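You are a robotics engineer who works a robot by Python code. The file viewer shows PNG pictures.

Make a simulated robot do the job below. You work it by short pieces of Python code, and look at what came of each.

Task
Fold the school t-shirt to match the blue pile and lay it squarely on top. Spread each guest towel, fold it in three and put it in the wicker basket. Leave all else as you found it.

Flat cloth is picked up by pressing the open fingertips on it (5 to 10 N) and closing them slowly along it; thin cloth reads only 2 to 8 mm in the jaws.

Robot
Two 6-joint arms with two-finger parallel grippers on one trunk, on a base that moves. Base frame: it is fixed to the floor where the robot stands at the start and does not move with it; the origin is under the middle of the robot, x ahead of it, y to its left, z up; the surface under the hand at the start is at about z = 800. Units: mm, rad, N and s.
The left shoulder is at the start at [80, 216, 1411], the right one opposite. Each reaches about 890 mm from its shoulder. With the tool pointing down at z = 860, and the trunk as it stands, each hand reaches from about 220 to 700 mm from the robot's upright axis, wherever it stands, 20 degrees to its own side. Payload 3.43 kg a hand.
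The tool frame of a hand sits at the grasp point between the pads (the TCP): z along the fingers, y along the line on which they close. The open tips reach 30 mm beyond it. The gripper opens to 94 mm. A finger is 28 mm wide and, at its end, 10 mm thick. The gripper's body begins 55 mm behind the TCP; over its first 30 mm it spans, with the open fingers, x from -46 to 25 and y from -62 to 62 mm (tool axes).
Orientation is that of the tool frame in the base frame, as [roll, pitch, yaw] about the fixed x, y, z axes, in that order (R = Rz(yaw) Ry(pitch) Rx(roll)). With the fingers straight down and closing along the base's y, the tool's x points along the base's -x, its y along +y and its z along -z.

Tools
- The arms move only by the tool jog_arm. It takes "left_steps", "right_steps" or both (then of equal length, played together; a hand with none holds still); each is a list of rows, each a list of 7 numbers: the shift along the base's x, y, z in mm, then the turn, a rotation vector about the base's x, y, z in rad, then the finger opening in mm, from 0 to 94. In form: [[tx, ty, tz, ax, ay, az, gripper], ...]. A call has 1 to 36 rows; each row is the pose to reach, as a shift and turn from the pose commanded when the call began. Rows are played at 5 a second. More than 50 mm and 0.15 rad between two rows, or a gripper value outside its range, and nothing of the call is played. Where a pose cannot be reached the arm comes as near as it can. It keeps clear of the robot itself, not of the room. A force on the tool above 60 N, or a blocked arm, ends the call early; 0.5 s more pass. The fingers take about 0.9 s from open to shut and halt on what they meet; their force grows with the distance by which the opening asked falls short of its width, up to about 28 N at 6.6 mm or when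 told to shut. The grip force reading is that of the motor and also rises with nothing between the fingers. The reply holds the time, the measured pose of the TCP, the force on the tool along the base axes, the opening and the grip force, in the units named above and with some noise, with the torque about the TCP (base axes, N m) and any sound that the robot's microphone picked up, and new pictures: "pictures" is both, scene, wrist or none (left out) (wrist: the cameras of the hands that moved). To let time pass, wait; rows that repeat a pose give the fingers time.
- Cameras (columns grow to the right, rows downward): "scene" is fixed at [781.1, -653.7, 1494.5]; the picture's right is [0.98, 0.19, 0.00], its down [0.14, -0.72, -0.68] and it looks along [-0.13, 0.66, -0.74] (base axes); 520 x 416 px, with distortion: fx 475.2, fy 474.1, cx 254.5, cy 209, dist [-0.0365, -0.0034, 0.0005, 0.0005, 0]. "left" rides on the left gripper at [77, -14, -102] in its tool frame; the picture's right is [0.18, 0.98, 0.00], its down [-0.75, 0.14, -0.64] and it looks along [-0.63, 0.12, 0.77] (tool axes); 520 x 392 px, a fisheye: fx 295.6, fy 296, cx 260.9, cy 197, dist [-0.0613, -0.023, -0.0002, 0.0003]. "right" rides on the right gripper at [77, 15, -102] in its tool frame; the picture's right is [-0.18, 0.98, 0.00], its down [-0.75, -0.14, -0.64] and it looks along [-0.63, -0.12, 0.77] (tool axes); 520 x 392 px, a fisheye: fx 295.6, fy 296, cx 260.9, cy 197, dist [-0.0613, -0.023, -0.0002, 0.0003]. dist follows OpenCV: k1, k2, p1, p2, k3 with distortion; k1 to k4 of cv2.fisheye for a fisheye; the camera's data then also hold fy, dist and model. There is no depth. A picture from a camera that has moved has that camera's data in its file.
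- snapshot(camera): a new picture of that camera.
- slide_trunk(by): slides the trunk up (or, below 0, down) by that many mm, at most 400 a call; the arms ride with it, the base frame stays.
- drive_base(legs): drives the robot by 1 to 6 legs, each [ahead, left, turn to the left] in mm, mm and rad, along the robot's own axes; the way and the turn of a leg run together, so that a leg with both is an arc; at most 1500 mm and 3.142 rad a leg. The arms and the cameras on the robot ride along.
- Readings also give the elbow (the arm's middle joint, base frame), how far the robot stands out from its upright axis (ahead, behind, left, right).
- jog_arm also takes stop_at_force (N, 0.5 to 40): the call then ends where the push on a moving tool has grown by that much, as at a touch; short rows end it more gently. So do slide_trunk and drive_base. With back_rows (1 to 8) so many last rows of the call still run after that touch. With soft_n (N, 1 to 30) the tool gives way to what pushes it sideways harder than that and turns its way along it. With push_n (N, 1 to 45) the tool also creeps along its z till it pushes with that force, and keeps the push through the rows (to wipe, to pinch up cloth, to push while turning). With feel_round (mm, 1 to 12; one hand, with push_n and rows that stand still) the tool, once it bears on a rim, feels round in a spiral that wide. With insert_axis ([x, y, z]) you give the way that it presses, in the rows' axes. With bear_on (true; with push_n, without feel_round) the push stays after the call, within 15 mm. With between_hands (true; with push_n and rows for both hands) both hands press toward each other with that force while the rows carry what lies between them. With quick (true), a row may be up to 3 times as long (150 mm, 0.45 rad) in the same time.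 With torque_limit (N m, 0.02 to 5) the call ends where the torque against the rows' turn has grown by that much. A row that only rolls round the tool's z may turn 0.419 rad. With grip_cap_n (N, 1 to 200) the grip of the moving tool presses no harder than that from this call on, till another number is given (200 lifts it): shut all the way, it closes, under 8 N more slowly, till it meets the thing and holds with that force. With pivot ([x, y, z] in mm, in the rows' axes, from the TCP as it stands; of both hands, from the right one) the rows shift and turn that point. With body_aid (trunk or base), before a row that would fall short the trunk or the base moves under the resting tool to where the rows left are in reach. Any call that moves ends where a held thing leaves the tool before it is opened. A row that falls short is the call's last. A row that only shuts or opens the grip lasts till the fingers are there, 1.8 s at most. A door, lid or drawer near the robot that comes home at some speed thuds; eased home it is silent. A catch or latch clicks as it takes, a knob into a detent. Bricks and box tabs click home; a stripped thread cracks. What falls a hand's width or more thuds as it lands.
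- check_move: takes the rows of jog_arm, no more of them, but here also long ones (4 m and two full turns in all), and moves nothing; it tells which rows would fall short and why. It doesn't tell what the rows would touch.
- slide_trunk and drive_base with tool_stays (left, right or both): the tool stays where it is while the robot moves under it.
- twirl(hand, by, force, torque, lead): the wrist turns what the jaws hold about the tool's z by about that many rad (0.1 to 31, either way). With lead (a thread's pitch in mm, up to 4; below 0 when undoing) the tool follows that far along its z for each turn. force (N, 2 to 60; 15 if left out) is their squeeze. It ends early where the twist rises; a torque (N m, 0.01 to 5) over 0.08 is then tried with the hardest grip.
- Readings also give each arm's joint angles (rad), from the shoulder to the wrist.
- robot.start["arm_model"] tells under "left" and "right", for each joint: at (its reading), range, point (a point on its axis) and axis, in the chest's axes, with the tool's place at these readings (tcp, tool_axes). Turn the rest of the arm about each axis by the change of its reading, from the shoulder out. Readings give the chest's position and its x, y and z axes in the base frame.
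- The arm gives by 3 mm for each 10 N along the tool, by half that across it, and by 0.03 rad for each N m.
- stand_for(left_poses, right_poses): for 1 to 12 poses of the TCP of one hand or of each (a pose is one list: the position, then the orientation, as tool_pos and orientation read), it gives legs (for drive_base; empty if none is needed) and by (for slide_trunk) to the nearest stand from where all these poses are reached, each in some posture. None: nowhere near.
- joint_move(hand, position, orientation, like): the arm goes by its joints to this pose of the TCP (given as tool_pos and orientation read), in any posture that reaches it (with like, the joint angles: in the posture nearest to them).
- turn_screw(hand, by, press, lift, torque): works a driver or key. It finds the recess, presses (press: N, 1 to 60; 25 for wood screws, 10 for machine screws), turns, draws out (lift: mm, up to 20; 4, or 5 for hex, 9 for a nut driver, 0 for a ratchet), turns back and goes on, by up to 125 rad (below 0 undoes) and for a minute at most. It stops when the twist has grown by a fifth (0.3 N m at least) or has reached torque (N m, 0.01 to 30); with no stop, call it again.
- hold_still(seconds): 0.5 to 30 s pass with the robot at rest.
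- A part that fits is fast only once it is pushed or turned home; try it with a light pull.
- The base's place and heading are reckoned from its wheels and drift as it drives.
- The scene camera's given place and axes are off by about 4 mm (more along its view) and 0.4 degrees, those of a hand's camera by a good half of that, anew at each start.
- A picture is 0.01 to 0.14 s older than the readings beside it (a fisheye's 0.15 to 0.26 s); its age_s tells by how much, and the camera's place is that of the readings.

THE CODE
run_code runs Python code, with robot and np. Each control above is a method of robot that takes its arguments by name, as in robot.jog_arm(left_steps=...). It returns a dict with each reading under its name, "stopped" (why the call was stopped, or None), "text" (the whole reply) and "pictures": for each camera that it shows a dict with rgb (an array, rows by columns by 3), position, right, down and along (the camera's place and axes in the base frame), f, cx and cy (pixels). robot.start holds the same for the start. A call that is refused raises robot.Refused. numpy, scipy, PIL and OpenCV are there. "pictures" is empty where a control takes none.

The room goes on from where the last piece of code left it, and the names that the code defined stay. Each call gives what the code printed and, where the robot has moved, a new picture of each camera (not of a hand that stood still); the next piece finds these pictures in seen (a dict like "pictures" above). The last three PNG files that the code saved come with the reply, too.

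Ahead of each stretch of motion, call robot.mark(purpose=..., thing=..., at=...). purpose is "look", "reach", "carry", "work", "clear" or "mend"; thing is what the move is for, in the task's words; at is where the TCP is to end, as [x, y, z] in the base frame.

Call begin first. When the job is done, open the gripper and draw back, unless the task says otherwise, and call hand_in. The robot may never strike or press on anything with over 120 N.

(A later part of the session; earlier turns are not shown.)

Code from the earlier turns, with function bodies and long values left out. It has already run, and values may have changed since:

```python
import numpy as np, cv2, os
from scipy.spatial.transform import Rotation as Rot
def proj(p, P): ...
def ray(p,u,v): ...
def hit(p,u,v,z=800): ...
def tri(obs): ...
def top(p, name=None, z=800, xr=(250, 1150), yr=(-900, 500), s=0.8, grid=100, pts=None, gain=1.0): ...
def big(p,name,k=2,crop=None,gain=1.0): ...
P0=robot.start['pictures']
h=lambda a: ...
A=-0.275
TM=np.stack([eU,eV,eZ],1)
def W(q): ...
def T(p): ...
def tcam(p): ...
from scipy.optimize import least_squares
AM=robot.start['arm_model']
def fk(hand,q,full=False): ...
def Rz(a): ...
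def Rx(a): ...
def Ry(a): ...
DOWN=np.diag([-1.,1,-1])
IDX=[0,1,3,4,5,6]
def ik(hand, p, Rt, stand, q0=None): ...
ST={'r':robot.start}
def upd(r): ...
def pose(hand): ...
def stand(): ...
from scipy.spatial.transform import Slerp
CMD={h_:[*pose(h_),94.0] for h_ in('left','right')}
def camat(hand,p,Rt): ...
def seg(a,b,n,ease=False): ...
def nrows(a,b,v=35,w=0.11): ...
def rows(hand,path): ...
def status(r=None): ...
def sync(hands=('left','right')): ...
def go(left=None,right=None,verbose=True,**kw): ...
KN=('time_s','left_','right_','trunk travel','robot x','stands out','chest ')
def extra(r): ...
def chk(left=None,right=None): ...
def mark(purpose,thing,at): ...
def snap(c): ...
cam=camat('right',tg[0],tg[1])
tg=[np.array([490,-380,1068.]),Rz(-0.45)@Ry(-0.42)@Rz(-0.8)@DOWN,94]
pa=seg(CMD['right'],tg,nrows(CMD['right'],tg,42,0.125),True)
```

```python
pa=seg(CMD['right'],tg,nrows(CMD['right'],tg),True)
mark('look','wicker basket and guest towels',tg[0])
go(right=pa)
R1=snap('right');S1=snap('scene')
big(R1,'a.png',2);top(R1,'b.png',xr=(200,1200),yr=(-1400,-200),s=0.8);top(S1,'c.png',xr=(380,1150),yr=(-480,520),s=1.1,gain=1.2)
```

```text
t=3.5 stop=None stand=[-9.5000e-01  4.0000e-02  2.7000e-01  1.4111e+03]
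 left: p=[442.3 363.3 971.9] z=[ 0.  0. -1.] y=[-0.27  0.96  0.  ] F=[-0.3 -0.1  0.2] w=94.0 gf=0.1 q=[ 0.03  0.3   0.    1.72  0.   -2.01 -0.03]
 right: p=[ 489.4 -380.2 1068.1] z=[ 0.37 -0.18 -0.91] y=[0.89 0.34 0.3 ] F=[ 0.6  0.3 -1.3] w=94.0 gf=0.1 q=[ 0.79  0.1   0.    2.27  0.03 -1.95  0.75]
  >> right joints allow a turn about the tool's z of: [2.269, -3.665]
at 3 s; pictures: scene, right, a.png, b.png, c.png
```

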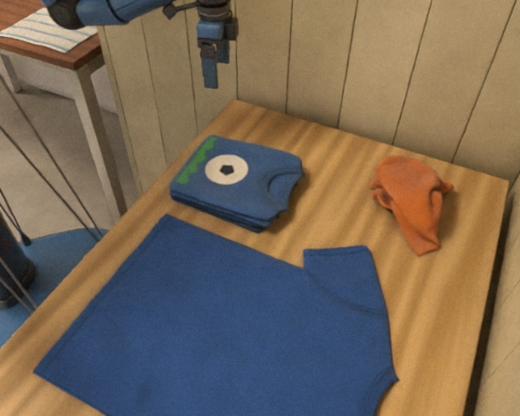

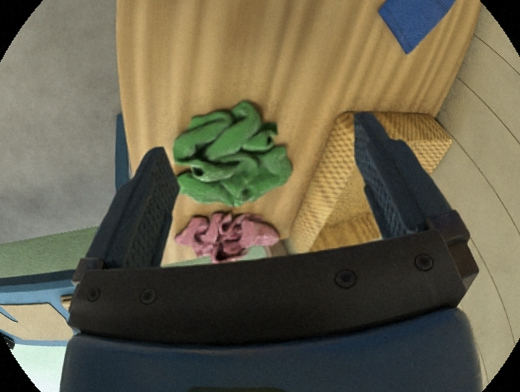

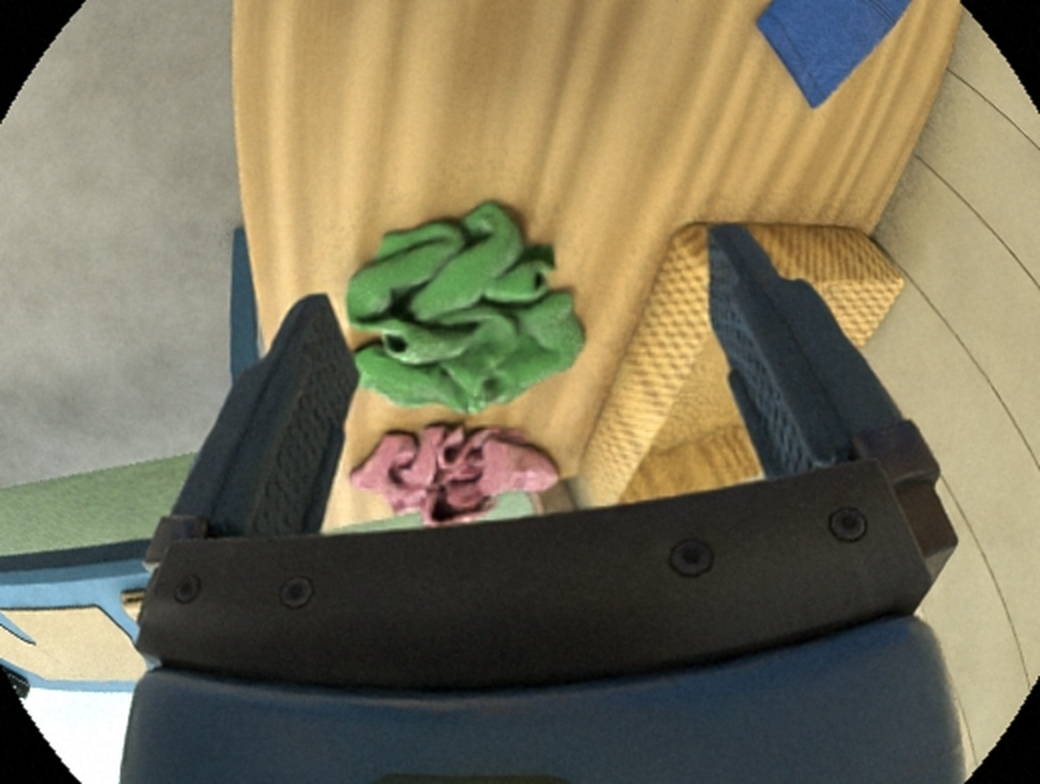

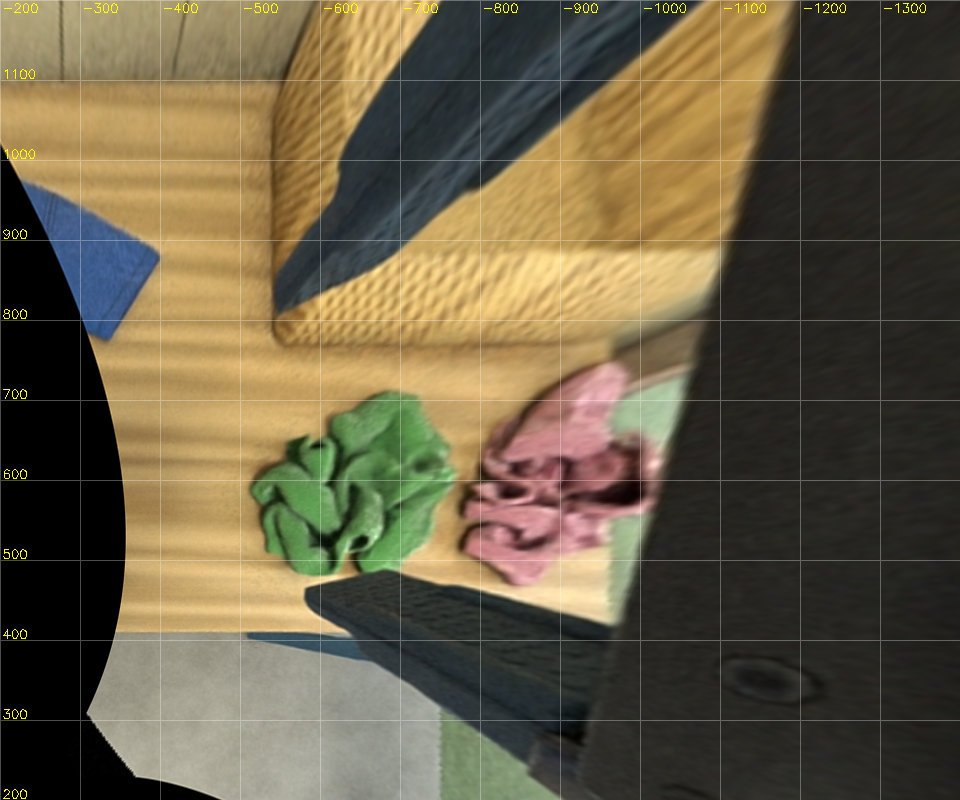

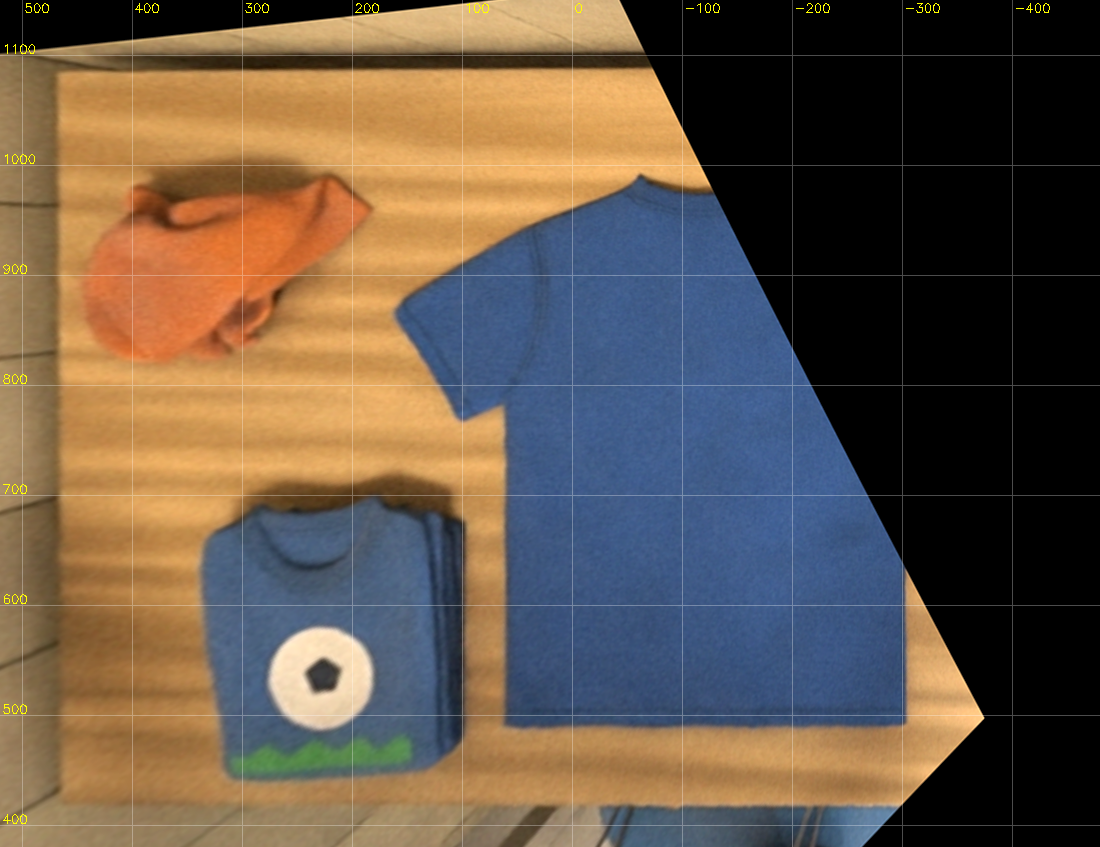

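```python
np.set_printoptions(suppress=True,linewidth=160)
Sw=seen['scene']
big(Sw,'a.png',4,(0,50,130,330),1.5)
def plane(p,a,b,mir=False):
    n=np.cross(ray(p,*a),ray(p,*b));o=p['position'].copy()
    if mir:n[1]*=-1;o[1]*=-1
    return n,n@o
for la in [((0,75),(103,236)),((0,127),(99,241))]:
  for rb in [((0,257),(36,307)),((0,278),(33,312))]:
    n1,d1=plane(Sw,*la);n2,d2=plane(Sw,*rb,True)
    print([np.linalg.solve(np.array([n1[:2],n2[:2]]),[d1-n1[2]*z,d2-n2[2]*z]).round() for z in(250,500,750,800)])
def segd(a,b,c,d):
    t=np.linspace(0,1,25)[:,None];X=a+(b-a)*t;Y=c+(d-c)*t
    return np.linalg.norm(X[:,None]-Y[None],axis=2).min()
def armd(pl,ptl,pr,ptr):
    La=[ptl[1],ptl[3],ptl[5],np.asarray(pl,float)];Ra=[ptr[1],ptr[3],ptr[5],np.asarray(pr,float)]
    return min(segd(La[i],La[i+1],Ra[j],Ra[j+1]) for i in range(3) for j in range(3))
def test(st,Lp,Rp,pr=True):
    ql=qr=None;worst=0
    for a,b in zip(Lp,Rp):
        ql,el,pl=ik('left',a[0],a[1],st,ql);qr,er,pr_=ik('right',b[0],b[1],st,qr)
        worst=max(worst,el,er)
        if pr:print(' L',ql[IDX].round(2),round(el,1),'elb',pl[3].round(),'R',qr[IDX].round(2),round(er,1),'elb',pr_[3].round(),'d',round(armd(a[0],pl,b[0],pr_)))
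    return worst
Y90=Rz(np.pi/2)@DOWN
Lp=[((517,48,830),Y90),((517,-23,900),Rx(0.3)@Y90),((517,-110,835),Rx(0.6)@Y90)]
Rp=[((853,130,830),Y90),((853,-23,970),Rx(0.3)@Y90),((853,-190,835),Rx(0.6)@Y90)]
print((Rx(0.6)@Y90)[:,2])
for st in [(170,-230,0.8,1411),(150,-250,0.9,1411),(200,-250,0.8,1411),(150,-220,0.9,1330)]:
    print(st);test(st,Lp,Rp)
```

```text
[array([157., 172.]), array([122., 156.]), array([ 87., 140.]), array([ 80., 137.])]
[array([162., 167.]), array([109., 168.]), array([ 57., 168.]), array([ 46., 168.])]
[array([149., 166.]), array([ 94., 136.]), array([ 39., 106.]), array([ 28., 100.])]
[array([154., 163.]), array([ 76., 149.]), array([ -1., 136.]), array([-17., 133.])]
[ 0.          0.56464247 -0.82533561]
(170, -230, 0.8, 1411)
 L [-0.64  0.28  1.29  0.   -1.57  1.41] 0.0 elb [ 203.   -2. 1072.] R [ 0.04  0.92  0.22  0.   -0.97 -0.81] 54.8 elb [ 605. -108. 1221.] d 220
 L [-0.94  0.27  1.5  -0.3  -1.79  1.64] 0.0 elb [ 201.  -40. 1071.] R [ 0.34  1.15  0.03  0.31 -1.32 -1.25] 70.8 elb [ 691. -170. 1298.] d 276
 L [-1.23  0.43  0.96 -0.54 -1.66  2.02] 0.0 elb [ 238.  -99. 1097.] R [ 0.78  0.86  0.03  0.73 -1.17 -1.98] 42.4 elb [ 679. -318. 1203.] d 271
(150, -250, 0.9, 1411)
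 L [-0.69  0.42  1.07  0.   -1.49  1.36] 0.0 elb [ 210.  -16. 1096.] R [ 0.15  0.92  0.22 -0.   -0.96 -0.82] 59.9 elb [ 596. -109. 1222.] d 216
 L [-0.96  0.38  1.34 -0.3  -1.72  1.59] 0.0 elb [ 198.  -64. 1088.] R [ 0.44  0.56  1.26  0.27 -1.68 -1.07] 0.0 elb [ 569. -223. 1123.] d 151
 L [-1.24  0.54  0.78 -0.56 -1.55  1.99] 0.0 elb [ 236. -126. 1119.] R [ 0.87  0.41  1.    0.61 -1.42 -1.64] 0.0 elb [ 546. -316. 1093.] d 130
(200, -250, 0.8, 1411)
 L [-0.59  0.2   1.4   0.   -1.6   1.36] 0.0 elb [ 206.  -20. 1063.] R [-0.02  0.92  0.22  0.   -0.98 -0.75] 50.1 elb [ 622. -116. 1221.] d 231
 L [-0.9   0.18  1.62 -0.31 -1.81  1.6 ] 0.0 elb [ 201.  -52. 1061.] R [ 0.28  1.15  0.03  0.3  -1.34 -1.19] 82.0 elb [ 711. -172. 1296.] d 287
 L [-1.21  0.3   1.16 -0.55 -1.71  1.98] 0.0 elb [ 232. -100. 1076.] R [ 0.75  0.84  0.03  0.75 -1.18 -1.98] 58.7 elb [ 704. -327. 1196.] d 284
(150, -220, 0.9, 1330)
 L [-0.75  0.39  1.37  0.   -1.77  1.42] 0.0 elb [ 202.    2. 1010.] R [ 0.18  1.03  0.22 -0.   -1.19 -0.85] 16.9 elb [ 617.  -75. 1176.] d 202
 L [-1.02  0.42  1.53 -0.32 -1.96  1.57] 0.0 elb [ 210.  -46. 1014.] R [ 0.5   1.28  0.03  0.3  -1.53 -1.26] 91.3 elb [ 698. -153. 1261.] d 232
 L [-1.29  0.51  1.1  -0.57 -1.82  1.88] 0.0 elb [ 223. -103. 1031.] R [ 0.95  0.98  0.03  0.67 -1.4  -1.94] 69.6 elb [ 690. -307. 1160.] d 232
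at 3 s; pictures: a.png
```

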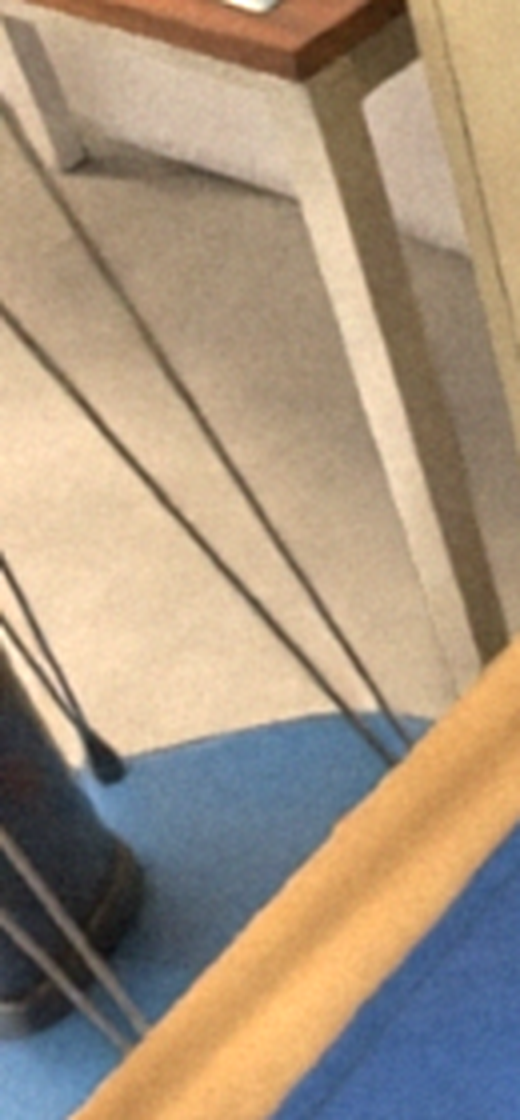

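```python
for h_ in AM: AM[h_]['range'][3][0]=0.3
def margin(st,Lp,Rp):
    ql=qr=None;e=0;d=1e9;m5=9;m3=9
    for a,b in zip(Lp,Rp):
        ql,el,pl=ik('left',a[0],a[1],st,ql);qr,er,pr_=ik('right',b[0],b[1],st,qr)
        e=max(e,el,er);d=min(d,armd(a[0],pl,b[0],pr_));m5=min(m5,2.007-abs(ql[5]),2.007-abs(qr[5]));m3=min(m3,ql[3],qr[3])
        if e>3:break
    return round(e,1),round(d),round(m5,2),round(m3,2)
Rp=[((853,130,830),Y90),((853,-23,960),Rx(0.3)@Y90),((853,-190,835),Rx(0.6)@Y90)]
res=[]
for V_ in(-260,-220,-180,-140,-100):
  for hd in(0.7,0.9,1.1,1.3):
    for cz in(1411,1360,1310,1260):
        st=(185,V_,hd,cz);m=margin(st,Lp,Rp)
        if m[0]<1:res.append((st,m));print(st,m)
```

```text
(185, -260, 1.3, 1360) (0.0, 41, np.float64(0.06), np.float64(0.75))
(185, -220, 1.1, 1360) (0.0, 44, np.float64(0.07), np.float64(0.7))
(185, -220, 1.3, 1411) (0.0, 78, np.float64(0.16), np.float64(0.57))
(185, -220, 1.3, 1360) (0.0, 31, np.float64(0.02), np.float64(0.9))
(185, -180, 0.9, 1360) (0.0, 49, np.float64(0.06), np.float64(0.57))
(185, -180, 1.1, 1411) (0.0, 78, np.float64(0.17), np.float64(0.62))
(185, -180, 1.1, 1360) (0.0, 31, np.float64(0.03), np.float64(0.92))
(185, -180, 1.3, 1411) (0.0, 60, np.float64(0.13), np.float64(0.32))
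(185, -140, 0.9, 1411) (0.0, 82, np.float64(0.18), np.float64(0.47))
(185, -140, 0.9, 1360) (0.0, 34, np.float64(0.05), np.float64(0.84))
(185, -140, 1.1, 1411) (0.7, 64, np.float64(0.13), np.float64(0.3))
(185, -100, 0.9, 1360) (0.0, 40, np.float64(0.01), np.float64(0.76))
at 3 s; pictures: none, as the robot has not moved
```

```python
Ym90=Rz(-np.pi/2)@DOWN
def nearp(Y,t=0):return [((517,54,830),Y),((517,-23,890),Rx(t/2)@Y),((517,-100,835),Rx(t)@Y)]
def farp(Y,t):return [((853,130,830),Y),((853,-23,950),Rx(t/2)@Y),((853,-176,835),Rx(t)@Y)]
for V_ in(-300,-260,-220,-180,-140):
  for hd in(0.7,0.9,1.1,1.3):
    for cz in(1450,1411,1360,1320):
        st=(190,V_,hd,cz);m=margin(st,nearp(Y90),farp(Y90,0.6))
        if m[0]<1 and m[1]>110:print('Rfar',st,m)
for V_ in(20,60,100,140):
  for hd in(-0.7,-0.9,-1.1,-1.3):
    for cz in(1450,1411,1360,1320):
        st=(190,V_,hd,cz);m=margin(st,farp(Ym90,0.3),nearp(Ym90,0.3))
        if m[0]<1 and m[1]>100:print('Lfar',st,m)
```

```text
Rfar (190, -300, 1.3, 1360) (0.0, 183, np.float64(0.12), np.float64(0.42))
Rfar (190, -300, 1.3, 1320) (0.0, 181, np.float64(0.02), np.float64(0.73))
Rfar (190, -260, 1.1, 1360) (0.8, 188, np.float64(0.13), np.float64(0.3))
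Rfar (190, -260, 1.1, 1320) (0.0, 187, np.float64(0.03), np.float64(0.67))
Rfar (190, -260, 1.3, 1411) (0.2, 160, np.float64(0.22), np.float64(0.3))
Rfar (190, -260, 1.3, 1360) (0.0, 154, np.float64(0.08), np.float64(0.78))
Rfar (190, -220, 1.1, 1360) (0.0, 158, np.float64(0.09), np.float64(0.74))
Rfar (190, -220, 1.3, 1411) (0.0, 135, np.float64(0.19), np.float64(0.72))
Rfar (190, -220, 1.3, 1360) (0.0, 125, np.float64(0.04), np.float64(0.98))
Rfar (190, -180, 0.9, 1360) (0.0, 162, np.float64(0.09), np.float64(0.62))
Rfar (190, -180, 1.1, 1411) (0.0, 138, np.float64(0.19), np.float64(0.67))
Rfar (190, -180, 1.1, 1360) (0.0, 129, np.float64(0.05), np.float64(0.95))
Rfar (190, -180, 1.3, 1450) (0.0, 119, np.float64(0.26), np.float64(0.66))
Rfar (190, -180, 1.3, 1411) (0.0, 114, np.float64(0.15), np.float64(0.9))
Rfar (190, -140, 0.7, 1360) (0.2, 165, np.float64(0.06), np.float64(0.3))
Rfar (190, -140, 0.9, 1411) (0.0, 144, np.float64(0.21), np.float64(0.54))
Rfar (190, -140, 0.9, 1360) (0.0, 134, np.float64(0.07), np.float64(0.87))
Rfar (190, -140, 1.1, 1450) (0.0, 123, np.float64(0.27), np.float64(0.62))
Rfar (190, -140, 1.1, 1411) (0.0, 117, np.float64(0.16), np.float64(0.88))
at 3 s; pictures: none, as the robot has not moved
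```

```python
def rel(ps,st_from,st_to):
    # pose that rides with the robot from st_from to st_to
    Rr=Rz(st_to[2]-st_from[2]);o0=np.array([st_from[0],st_from[1],st_from[3]]);o1=np.array([st_to[0],st_to[1],st_to[3]])
    return [Rr@(np.asarray(ps[0],float)-o0)+o1,Rr@ps[1],ps[2]]
def leg(st0,st1):
    d=(Rz(-st0[2])@np.array([st1[0]-st0[0],st1[1]-st0[1],0]))[:2];th=st1[2]-st0[2]
    if abs(th)>1e-4:
        d=np.linalg.solve(np.array([[np.sin(th),-(1-np.cos(th))],[1-np.cos(th),np.sin(th)]])/th,d)
    return [float(d[0]),float(d[1]),float(th)]
def drive(*sts,**kw):
    s=stand();legs=[]
    for t in sts: legs.append(leg(s,t));s=t
    r=upd(robot.drive_base(legs=legs,**kw));sync();status();extra(r);return r
def both(tl,tr,v=35,w=0.11,**kw):
    n=max(nrows(CMD['left'],tl,v,w),nrows(CMD['right'],tr,v,w))
    return seg(CMD['left'],tl,n,True),seg(CMD['right'],tr,n,True)
st1=(190,-190,1.1,1411.1)
print(margin(st1,nearp(Y90),farp(Y90,0.6)))
tl=rel([(517,54,915),Y90,40],st1,stand());tr=rel([(853,130,915),Y90,40],st1,stand())
pl,pr=both(tl,tr);print(len(pl),tl[0],tr[0],leg(stand(),st1))
print(robot.check_move(left_steps=rows('left',pl),right_steps=rows('right',pr))['text'])
mark('reach','school t-shirt',(853,130,915))
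go(pl,pr)
drive(st1)
```

```text
(0.0, 145, np.float64(0.2), np.float64(0.6))
19 [399.79198134 -76.58953758 915.        ] [ 682.63302092 -273.24392051  915.        ] [28.44712083992347, -275.83097336121835, 0.8300000000000001]
every row is in reach
t=7.8 stop=None stand=[  -0.95    0.04    0.27 1411.1 ]
 left: p=[399.4 -77.2 915.3] z=[ 0.  0. -1.] y=[-0.68  0.74  0.  ] F=[-0.6 -0.2  1.4] w=41.9 gf=0.1 q=[-0.96  0.39  0.    1.4  -0.   -1.78  1.42]
 right: p=[ 682.3 -273.3  915.3] z=[ 0. -0. -1.] y=[-0.68  0.74 -0.  ] F=[0.2 0.5 0.2] w=40.2 gf=0.1 q=[ 0.43  0.59  0.    1.06 -0.   -1.65 -0.9 ]
  >> left joints allow a turn about the tool's z of: [4.363, -1.571]
  >> right joints allow a turn about the tool's z of: [3.84, -2.094]
t=10.6 stop=None stand=[ 191.49 -188.9     1.11 1411.1 ]
 left: p=[515.9  54.2 915.6] z=[ 0.    0.01 -1.  ] y=[-1. -0. -0.] F=[-0.6  0.2  1.5] w=41.9 gf=0.1 q=[-0.96  0.39  0.    1.4  -0.   -1.78  1.42]
 right: p=[851.6 130.3 916. ] z=[ 0.01  0.   -1.  ] y=[-1.   -0.   -0.01] F=[ 0.2  0.6 -0.8] w=40.2 gf=0.2 q=[ 0.43  0.59  0.    1.06 -0.   -1.65 -0.9 ]
at 11 s; pictures: scene, right, left
```

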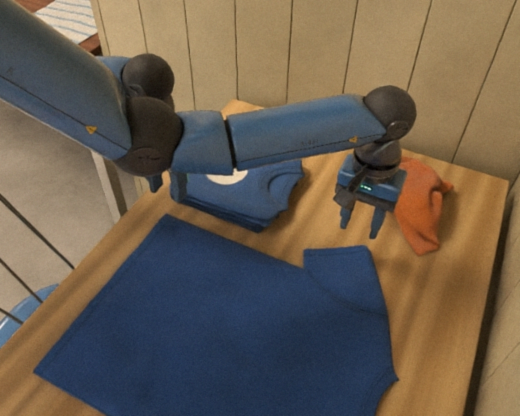

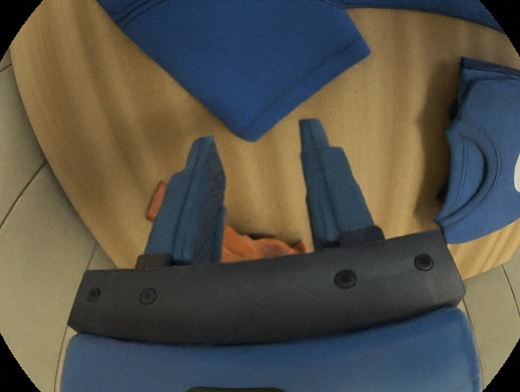

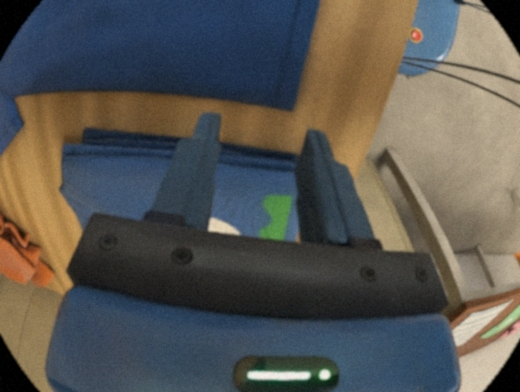

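```python
R2=snap('right');L2=snap('left');S2=snap('scene')
top(R2,'a.png',z=802,xr=(700,1000),yr=(-20,280),s=2.5,grid=50,gain=1.3)
top(L2,'b.png',z=802,xr=(380,680),yr=(-80,220),s=2.5,grid=50,gain=1.3)
print(hit(R2,251,142,802),hit(R2,371,52,802),hit(L2,294,109,802))
print(tri([(R2,251,142),(S2,367.5,245.5)]),tri([(R2,371,52),(S2,303.5,248.5)]),tri([(L2,294,109),(S2,166,214)]))
big(S2,'c.png',5,(300,140,460,280),1.3)
for s_ in(-1,1):
    p,Rt=pose('right');print(np.round(proj(S2,p+Rt@[0,s_*25,30])[:2],1))
```

```text
[868.01826091 171.13299715 802.        ] [762.39942389 104.76115873 802.        ] [487.72622131  62.08639688 802.        ]
(array([869.57063222, 181.37432376, 780.19626583]), [2.0844384176305115, 2.0844384176304573]) (array([763.86108284, 104.81649923, 798.8062107 ]), [2.475536566486153, 2.475536566486175]) (array([485.03388934,  67.39250872, 788.44421864]), [0.053595290862878196, 0.053595290862796637])
[374.5 228.9]
[346.2 218.9]
at 11 s; pictures: a.png, b.png, c.png
```

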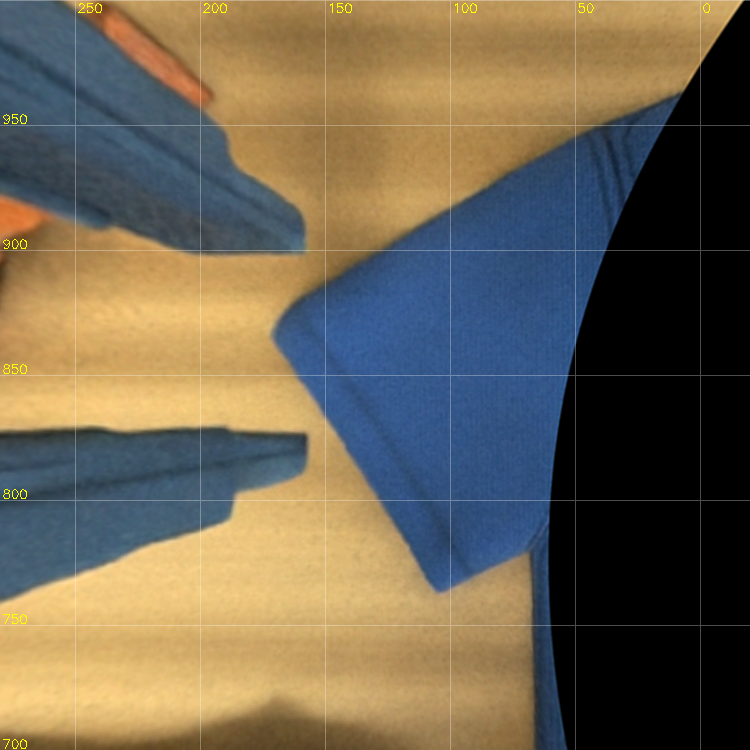

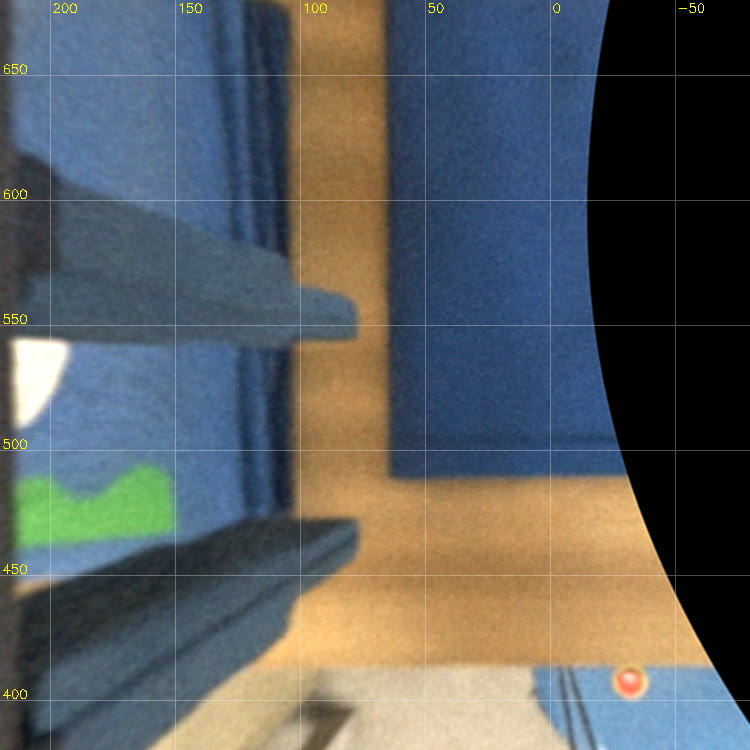

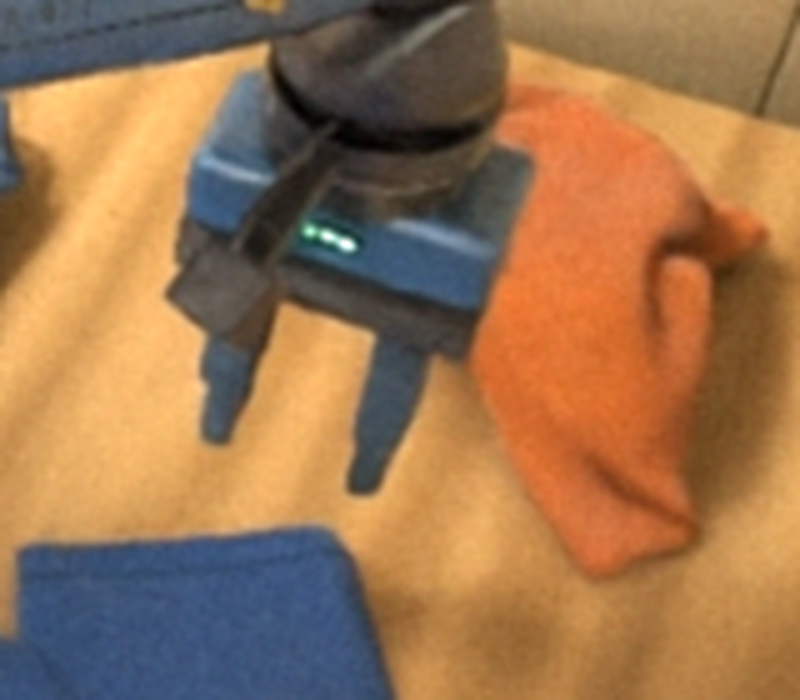

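```python
tl=[np.array([520,53,840.]),Y90,40];tr=[np.array([856,135,840.]),Y90,40]
mark('reach','school t-shirt',(856,135,831))
pl,pr=both(tl,tr,v=25);go(pl,pr)
hold=lambda h_,n,g=None:[[CMD[h_][0].copy(),CMD[h_][1],CMD[h_][2] if g is None else g] for _ in range(n)]
go(hold('left',7),hold('right',7),push_n=7)
```

```text
t=11.9 stop=None stand=[ 191.96 -189.08    1.11 1411.1 ]
 left: p=[520.6  52.8 839.5] z=[-0.  0. -1.] y=[-1. -0.  0.] F=[2.4 0.7 1.8] w=41.9 gf=0.0 q=[-0.96  0.4   0.    1.13 -0.   -1.54  1.42]
 right: p=[856.9 134.5 839.9] z=[ 0.  0. -1.] y=[-1. -0. -0.] F=[ 0.2  0.7 -0.7] w=40.2 gf=0.0 q=[ 0.43  0.69  0.    0.65 -0.   -1.34 -0.9 ]
  >> left joints allow a turn about the tool's z of: [4.363, -1.571]
  >> right joints allow a turn about the tool's z of: [3.84, -2.094]
t=13.5 stop=None stand=[ 191.96 -189.08    1.11 1411.2 ]
 left: p=[520.9  52.6 833.5] z=[ 0.    0.01 -1.  ] y=[-1. -0. -0.] F=[3.5 0.2 5.1] w=38.9 gf=0.4 q=[-0.96  0.41  0.    1.11 -0.   -1.52  1.42]
 right: p=[857.3 134.8 833. ] z=[ 0.  0. -1.] y=[-1. -0. -0.] F=[-0.4 -1.8  7. ] w=40.2 gf=0.3 q=[ 0.43  0.72  0.    0.57  0.   -1.28 -0.9 ]
  >> left joints allow a turn about the tool's z of: [4.363, -1.571]
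  >> right joints allow a turn about the tool's z of: [3.84, -2.094]
at 14 s; pictures: scene, right, left
```

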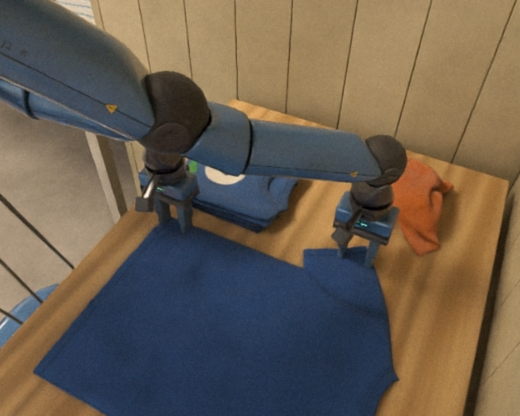

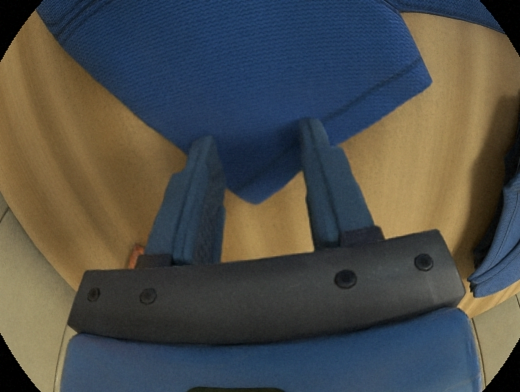

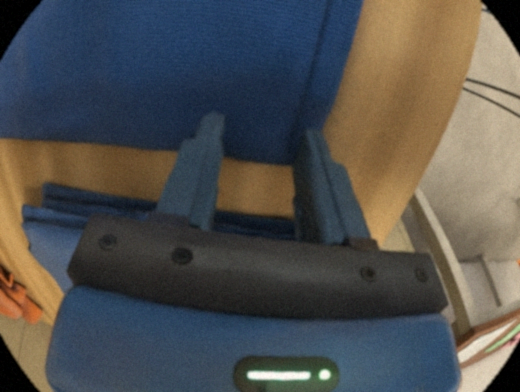

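```python
def closing(h_,n=7,shift=(0,0,0),extra_=2):
    p,Rt,g=CMD[h_];out=[]
    for i in range(1,n+1): out.append([p+np.array(shift,float)*i/n,Rt,g*(1-i/n)])
    return out+[out[-1]]*extra_
CMD['left'][1]=Y90;CMD['right'][1]=Y90
mark('work','school t-shirt',(857,135,833))
go(closing('left',7,(14,0,0)),closing('right',7),push_n=7)
```

```text
t=15.6 stop=None stand=[ 191.96 -189.08    1.11 1411.2 ]
 left: p=[534.5  52.4 833.2] z=[ 0.  0. -1.] y=[-1. -0. -0.] F=[0.1 1.4 8. ] w=5.8 gf=4.1 q=[-0.96  0.46  0.    1.02  0.   -1.48  1.43]
 right: p=[856.8 135.  832.9] z=[ 0.  0. -1.] y=[-1. -0. -0.] F=[-1.1 -1.5  6.3] w=5.1 gf=3.9 q=[ 0.43  0.72  0.    0.56 -0.   -1.28 -0.9 ]
  >> left joints allow a turn about the tool's z of: [4.363, -1.571]
  >> right joints allow a turn about the tool's z of: [3.84, -2.094]
at 16 s; pictures: scene, right, left
```

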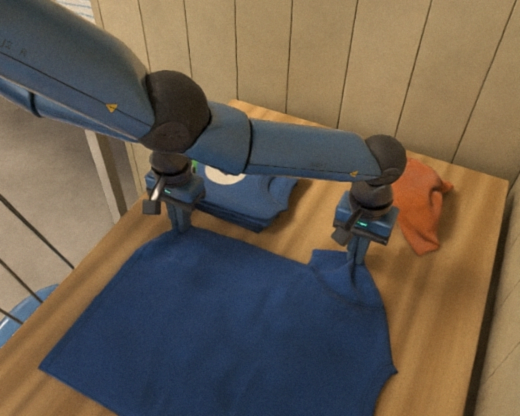

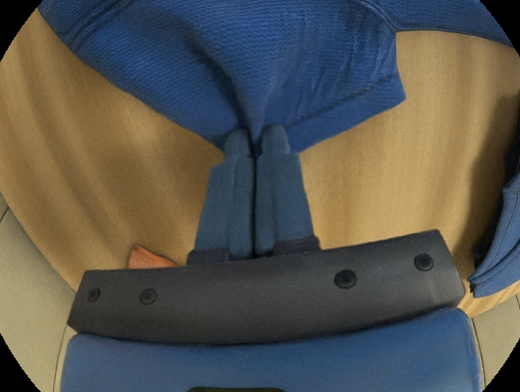

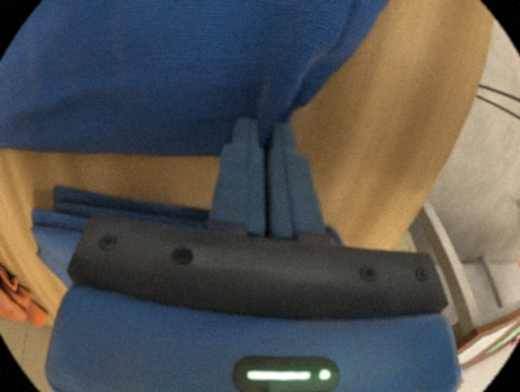

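```python
status()
R3=snap('right');L3=snap('left');S3=snap('scene')
top(S3,'a.png',z=803,xr=(400,1050),yr=(-400,300),s=1.4,grid=50,gain=1.5)
big(R3,'b.png',2,gain=1.4);big(L3,'c.png',2,gain=1.4)
print(CMD)
```

```text
t=15.6 stop=None stand=[ 191.96 -189.08    1.11 1411.2 ]
 left: p=[534.5  52.4 833.2] z=[ 0.  0. -1.] y=[-1. -0. -0.] F=[0.1 1.4 8. ] w=5.8 gf=4.1 q=[-0.96  0.46  0.    1.02  0.   -1.48  1.43]
 right: p=[856.8 135.  832.9] z=[ 0.  0. -1.] y=[-1. -0. -0.] F=[-1.1 -1.5  6.3] w=5.1 gf=3.9 q=[ 0.43  0.72  0.    0.56 -0.   -1.28 -0.9 ]
{'left': [array([534.54969692,  52.42519935, 833.2       ]), array([[ 0.00079633, -0.99999841,  0.00159265],
       [-0.99999968, -0.00079633,  0.00000127],
       [ 0.        , -0.00159265, -0.99999873]]), np.float64(0.0)], 'right': [array([856.82469314, 135.042309  , 832.9       ]), array([[ 0.00279632, -0.99999482,  0.00159265],
       [-0.99999609, -0.00279632,  0.00000445],
       [ 0.        , -0.00159265, -0.99999873]]), np.float64(0.0)]}
at 17 s; pictures: a.png, b.png, c.png
```

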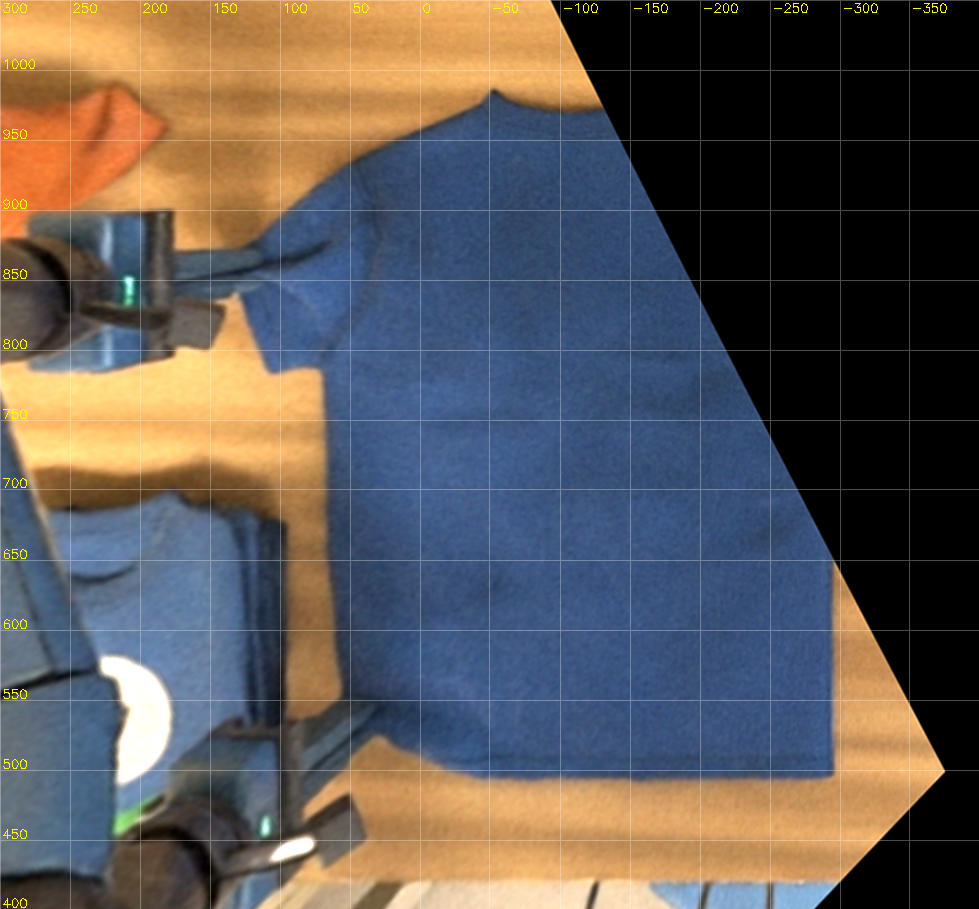

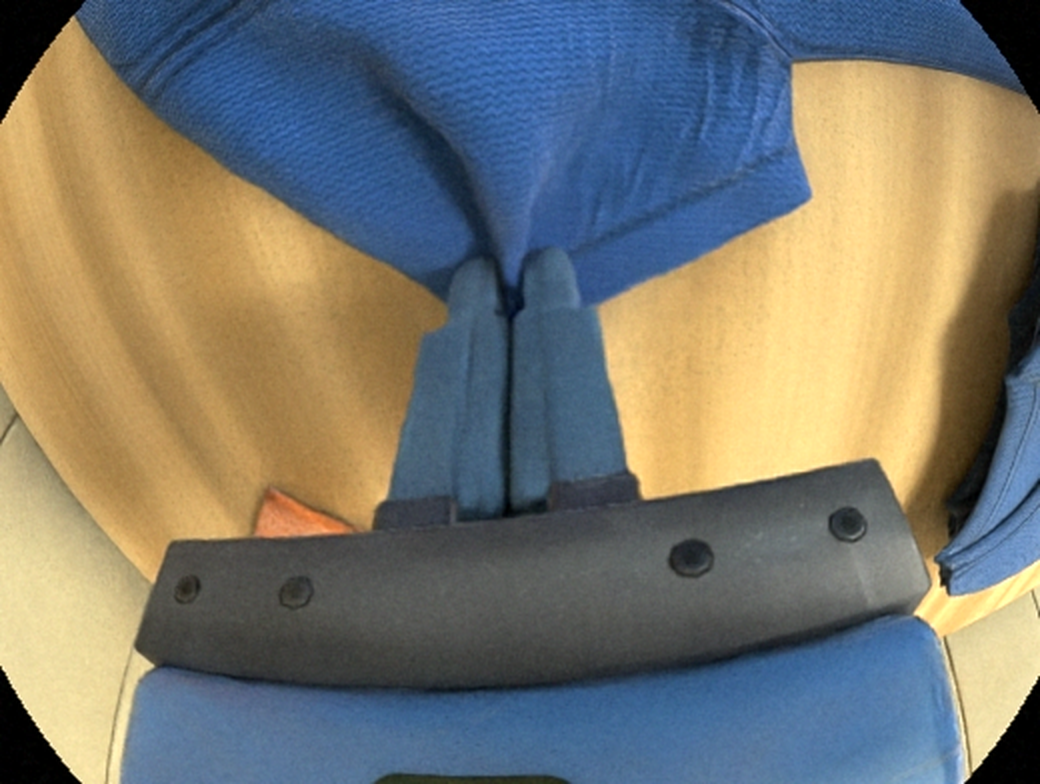

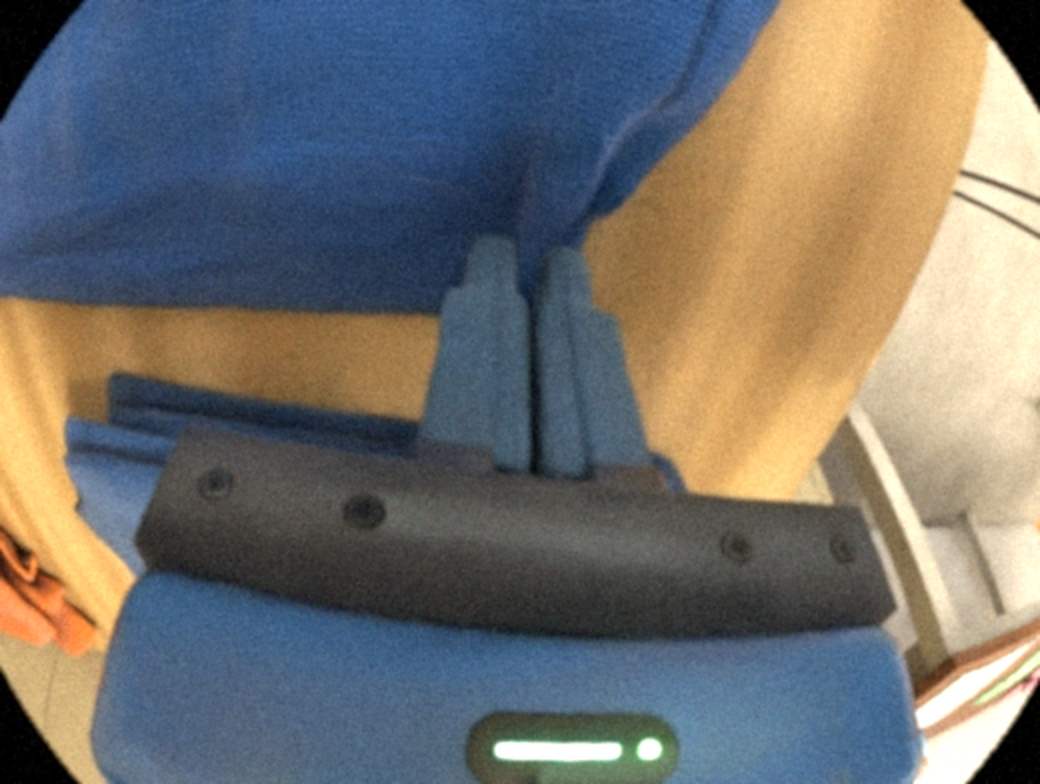

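```python
def arcpath(c0,Vf,R0,off,tilt,lean=0,n=16,hk=0.85,hend=10,dU=0,dV=0):
    # c0: material point (table axes), off: that point in tool axes; fold about line V=Vf
    r=c0[1]-Vf;sg=np.sign(r);out=[]
    for i in range(1,n+1):
        t=i/n;ph=np.pi*t
        c=np.array([c0[0]+dU*t,Vf+r*np.cos(ph)+dV*t,c0[2]+hk*abs(r)*np.sin(ph)+hend*min(1,3*t)])
        k=min(1,t*1.35)
        Rt=Rx(sg*tilt*k)@Ry(-lean*k)@R0
        out.append([c-Rt@np.array(off,float),Rt,0])
    return out
off=(12,0,30)
cl=CMD['left'][0]+Y90@np.array(off,float);cr=CMD['right'][0]+Y90@np.array(off,float);print(cl,cr)
for tl_,ln in((0.6,0.4),(0.7,0.55),(0.5,0.3)):
    pl=arcpath(cl,-14,Y90,off,tl_,ln);pr=arcpath(cr,-14,Y90,off,0.68,0)
    print(tl_,ln,margin(stand(),pl,pr))
    for pa in(pl,pr):
        print('  cam z',[round(float((p+Rt@np.array([77,0,-102]))[2])) for p,Rt,_ in pa[-3:]],pa[-1][1][:,2].round(2))
    print(robot.check_move(left_steps=rows('left',pl),right_steps=rows('right',pr))['text'])
```

```text
[534.54969692  40.42519935 803.2       ] [856.82469314 123.042309   802.9       ]
0.6 0.4 (0.0, 113, np.float64(0.23), np.float64(0.85))
  cam z [895, 886, 877] [ 0.39  0.52 -0.76]
  cam z [919, 897, 875] [ 0.    0.63 -0.78]
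left hand would fall short: row 2, 3, 4, 5, 6, 7, 8, 9, 10, 11, 12, 13, 14, 15, 16 (row 2: the arm would meet the robot's body; short by 7.0 mm and 0.035 rad; no clear posture reaches the last pose from here; it does with the base -141.0 mm ahead and -141.0 to the left; with body_aid the robot looks for a place from which the rows are in reach)
0.7 0.55 (0.0, 130, np.float64(0.23), np.float64(0.85))
  cam z [875, 866, 857] [ 0.52  0.55 -0.65]
  cam z [919, 897, 875] [ 0.    0.63 -0.78]
left hand would fall short: row 2, 3, 4, 5, 6, 7, 8, 9, 10, 11, 12, 13, 14, 15, 16 (row 2: the arm would meet the robot's body; short by 9.0 mm and 0.052 rad; no clear posture reaches the last pose from here; it does with the base -141.0 mm ahead and -141.0 to the left; with body_aid the robot looks for a place from which the rows are in reach)
0.5 0.3 (0.0, 106, np.float64(0.23), np.float64(0.85))
  cam z [910, 902, 893] [ 0.3   0.46 -0.84]
  cam z [919, 897, 875] [ 0.    0.63 -0.78]
left hand would fall short: row 2, 3, 4, 5, 6, 7, 8, 9, 10, 11, 12, 13, 14, 15, 16 (row 2: the arm would meet the robot's body; short by 4.0 mm and 0.017 rad; no clear posture reaches the last pose from here; it does with the base -141.0 mm ahead and -141.0 to the left; with body_aid the robot looks for a place from which the rows are in reach)
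at 17 s; pictures: scene
```

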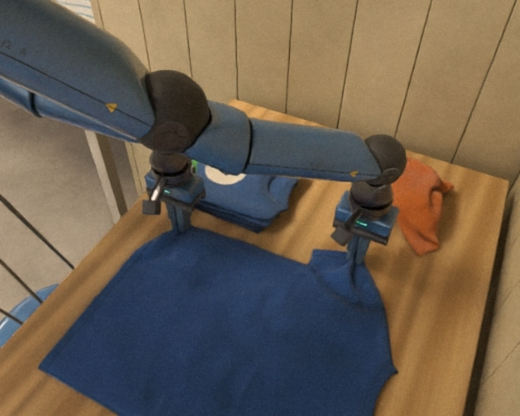

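```python
def chest2T(p,Rt,st): return Rz(st[2])@p+np.array([st[0],st[1],st[3]]),Rz(st[2])@Rt
st=stand()
for q1 in(0.1,0.25,0.4,0.55,0.7,0.9):
    line=''
    for q0 in(-0.5,-0.6,-0.7,-0.8,-0.9,-1.0,-1.1,-1.2,-1.3,-1.4):
        q=np.array([q0,q1,0,1.45-q1,0,-1.45,1.0]);p,Rt=chest2T(*fk('left',q),st)
        t=robot.check_move(left_steps=rows('left',[[p,Rt,0]]))['text']
        line+=' . ' if t.startswith('every') else (' B ' if "robot's body" in t else ' ? ')
        if not t.startswith('every') and "robot's body" not in t: last=t
    print(q1,line)
try:print(last)
except:pass
```

```text
0.1  .  .  .  .  .  B  B  B  B  B 
0.25  .  .  .  .  .  B  B  B  B  B 
0.4  .  .  .  .  .  B  B  B  B  B 
0.55  .  .  .  .  .  B  B  B  B  B 
0.7  .  .  .  .  .  B  B  B  B  B 
0.9  .  .  .  .  .  B  B  B  B  B
at 17 s; pictures: scene
```

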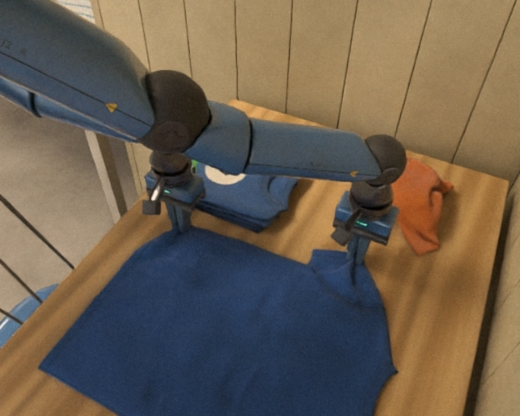

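```python
for h_ in AM: AM[h_]['range'][0][0]=-0.95
def thin(p,k=4): return p[::-1][::k][::-1]
pr=arcpath(cr,-14,Y90,off,0.68,0)
out=[]
for tl_,ln in((0.6,0.0),(0.4,0.0)):
  pl=arcpath(cl,-14,Y90,off,tl_,ln)
  for U_ in(195,):
   for V_ in(-340,-300,-260,-220,-180,-140):
    for hd in(0.3,0.45,0.6,0.75):
      for cz in(1411,1340,1280):
        st=(U_,V_,hd,cz)
        m=margin(st,[pl[-1],pl[11]],[pr[-1],pr[11]])
        if m[0]<1:
            i0=None
            for i in(9,7,5,3,1,-1):
                a,b=(pl[i],pr[i]) if i>=0 else (CMD['left'],CMD['right'])
                if margin(st,[a],[b])[0]<1:i0=i
                else:break
            print(tl_,st,m[1],float(m[2]),float(m[3]),'from row',i0)
```

```text
0.6 (195, -340, 0.3, 1340) 220 0.05 0.71 from row 9
0.6 (195, -340, 0.45, 1411) 226 0.25 0.53 from row 9
0.6 (195, -340, 0.45, 1340) 212 0.07 0.98 from row 7
0.6 (195, -340, 0.6, 1411) 213 0.28 0.83 from row 7
0.6 (195, -340, 0.6, 1340) 204 0.1 1.16 from row 5
0.6 (195, -340, 0.75, 1411) 199 0.32 1.01 from row 5
0.6 (195, -340, 0.75, 1340) 195 0.14 1.29 from row 5
0.6 (195, -340, 0.75, 1280) 203 0.0 1.47 from row None
0.6 (195, -300, 0.45, 1411) 206 0.19 0.7 from row 7
0.6 (195, -300, 0.45, 1340) 194 0.01 1.07 from row 7
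0.6 (195, -300, 0.6, 1411) 192 0.23 0.92 from row 5
0.6 (195, -300, 0.6, 1340) 186 0.05 1.23 from row 5
0.6 (195, -260, 0.3, 1411) 200 0.11 0.43 from row 7
0.6 (195, -260, 0.45, 1411) 185 0.15 0.8 from row 7
0.6 (195, -220, 0.3, 1411) 178 0.07 0.59 from row 7
0.6 (195, -180, 0.3, 1411) 157 0.03 0.67 from row 5
0.4 (195, -340, 0.3, 1340) 254 0.04 0.71 from row 9
0.4 (195, -340, 0.45, 1411) 255 0.26 0.53 from row 9
0.4 (195, -340, 0.45, 1340) 249 0.05 0.98 from row 7
0.4 (195, -340, 0.6, 1411) 246 0.28 0.83 from row 7
0.4 (195, -340, 0.6, 1340) 243 0.08 1.16 from row 5
0.4 (195, -340, 0.75, 1411) 234 0.31 1.01 from row 5
0.4 (195, -340, 0.75, 1340) 235 0.12 1.29 from row 5
0.4 (195, -300, 0.45, 1411) 238 0.21 0.7 from row 7
0.4 (195, -300, 0.45, 1340) 233 0.01 1.07 from row 7
0.4 (195, -300, 0.6, 1411) 227 0.24 0.92 from row 5
0.4 (195, -300, 0.6, 1340) 226 0.04 1.23 from row 5
0.4 (195, -300, 0.75, 1411) 214 0.28 1.07 from row 5
0.4 (195, -300, 0.75, 1340) 216 0.08 1.34 from row 3
0.4 (195, -260, 0.3, 1411) 229 0.16 0.43 from row 7
0.4 (195, -260, 0.45, 1411) 218 0.18 0.8 from row 7
0.4 (195, -260, 0.6, 1411) 206 0.21 0.99 from row 5
0.4 (195, -260, 0.6, 1340) 207 0.01 1.28 from row 3
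0.4 (195, -220, 0.3, 1411) 209 0.12 0.59 from row 7
0.4 (195, -220, 0.45, 1411) 197 0.15 0.86 from row 5
0.4 (195, -180, 0.3, 1411) 188 0.09 0.67 from row 5
0.4 (195, -180, 0.45, 1411) 175 0.12 0.9 from row 5
0.4 (195, -140, 0.3, 1411) 166 0.07 0.71 from row 5
at 17 s; pictures: none, as the robot has not moved
```

```python
pr=arcpath(cr,-14,Y90,off,0.68,0)
pa_r=pr[:6]
tl=[CMD['left'][0]+np.array([0,-2,22.]),Y90,0]
pa_l=seg(CMD['left'],tl,6)
print(pa_r[-1][0],robot.check_move(left_steps=rows('left',pa_l),right_steps=rows('right',pa_r))['text'])
st2=(195,-300,0.6,1411)
s0=np.array(stand())
for t in(0.25,0.5,0.75,1): print(margin(tuple(s0*(1-t)+np.array(st2)*t),[tl],[pa_r[-1]]))
print(leg(stand(),st2))
mark('work','school t-shirt',pa_r[-1][0])
go(pa_l,pa_r)
```

```text
[856.82469314  39.61504395 952.80875109] every row is in reach
(0.0, 230, np.float64(0.34), np.float64(1.24))
(0.0, 254, np.float64(0.37), np.float64(1.22))
(0.0, 275, np.float64(0.34), np.float64(0.97))
(0.0, 300, np.float64(0.32), np.float64(0.51))
[-82.55108773746099, -75.94257526891616, -0.509]
t=18.6 stop=None stand=[ 191.98 -189.18    1.11 1411.1 ]
 left: p=[535.4  50.3 852.6] z=[ 0.  0. -1.] y=[-1. -0. -0.] F=[1.  1.1 0.5] w=5.4 gf=3.4 q=[-0.96  0.44  0.    1.11  0.   -1.55  1.43]
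 right: p=[857.   38.8 948.9] z=[-0.    0.34 -0.94] y=[-1.    0.    0.01] F=[-1.6  0.2 -0.4] w=5.0 gf=3.7 q=[ 0.71  0.36  0.    1.51  0.32 -1.73 -1.1 ]
  >> left joints allow a turn about the tool's z of: [4.363, -1.571]
  >> right joints allow a turn about the tool's z of: [4.014, -1.92]
at 19 s; pictures: scene, right, left
```

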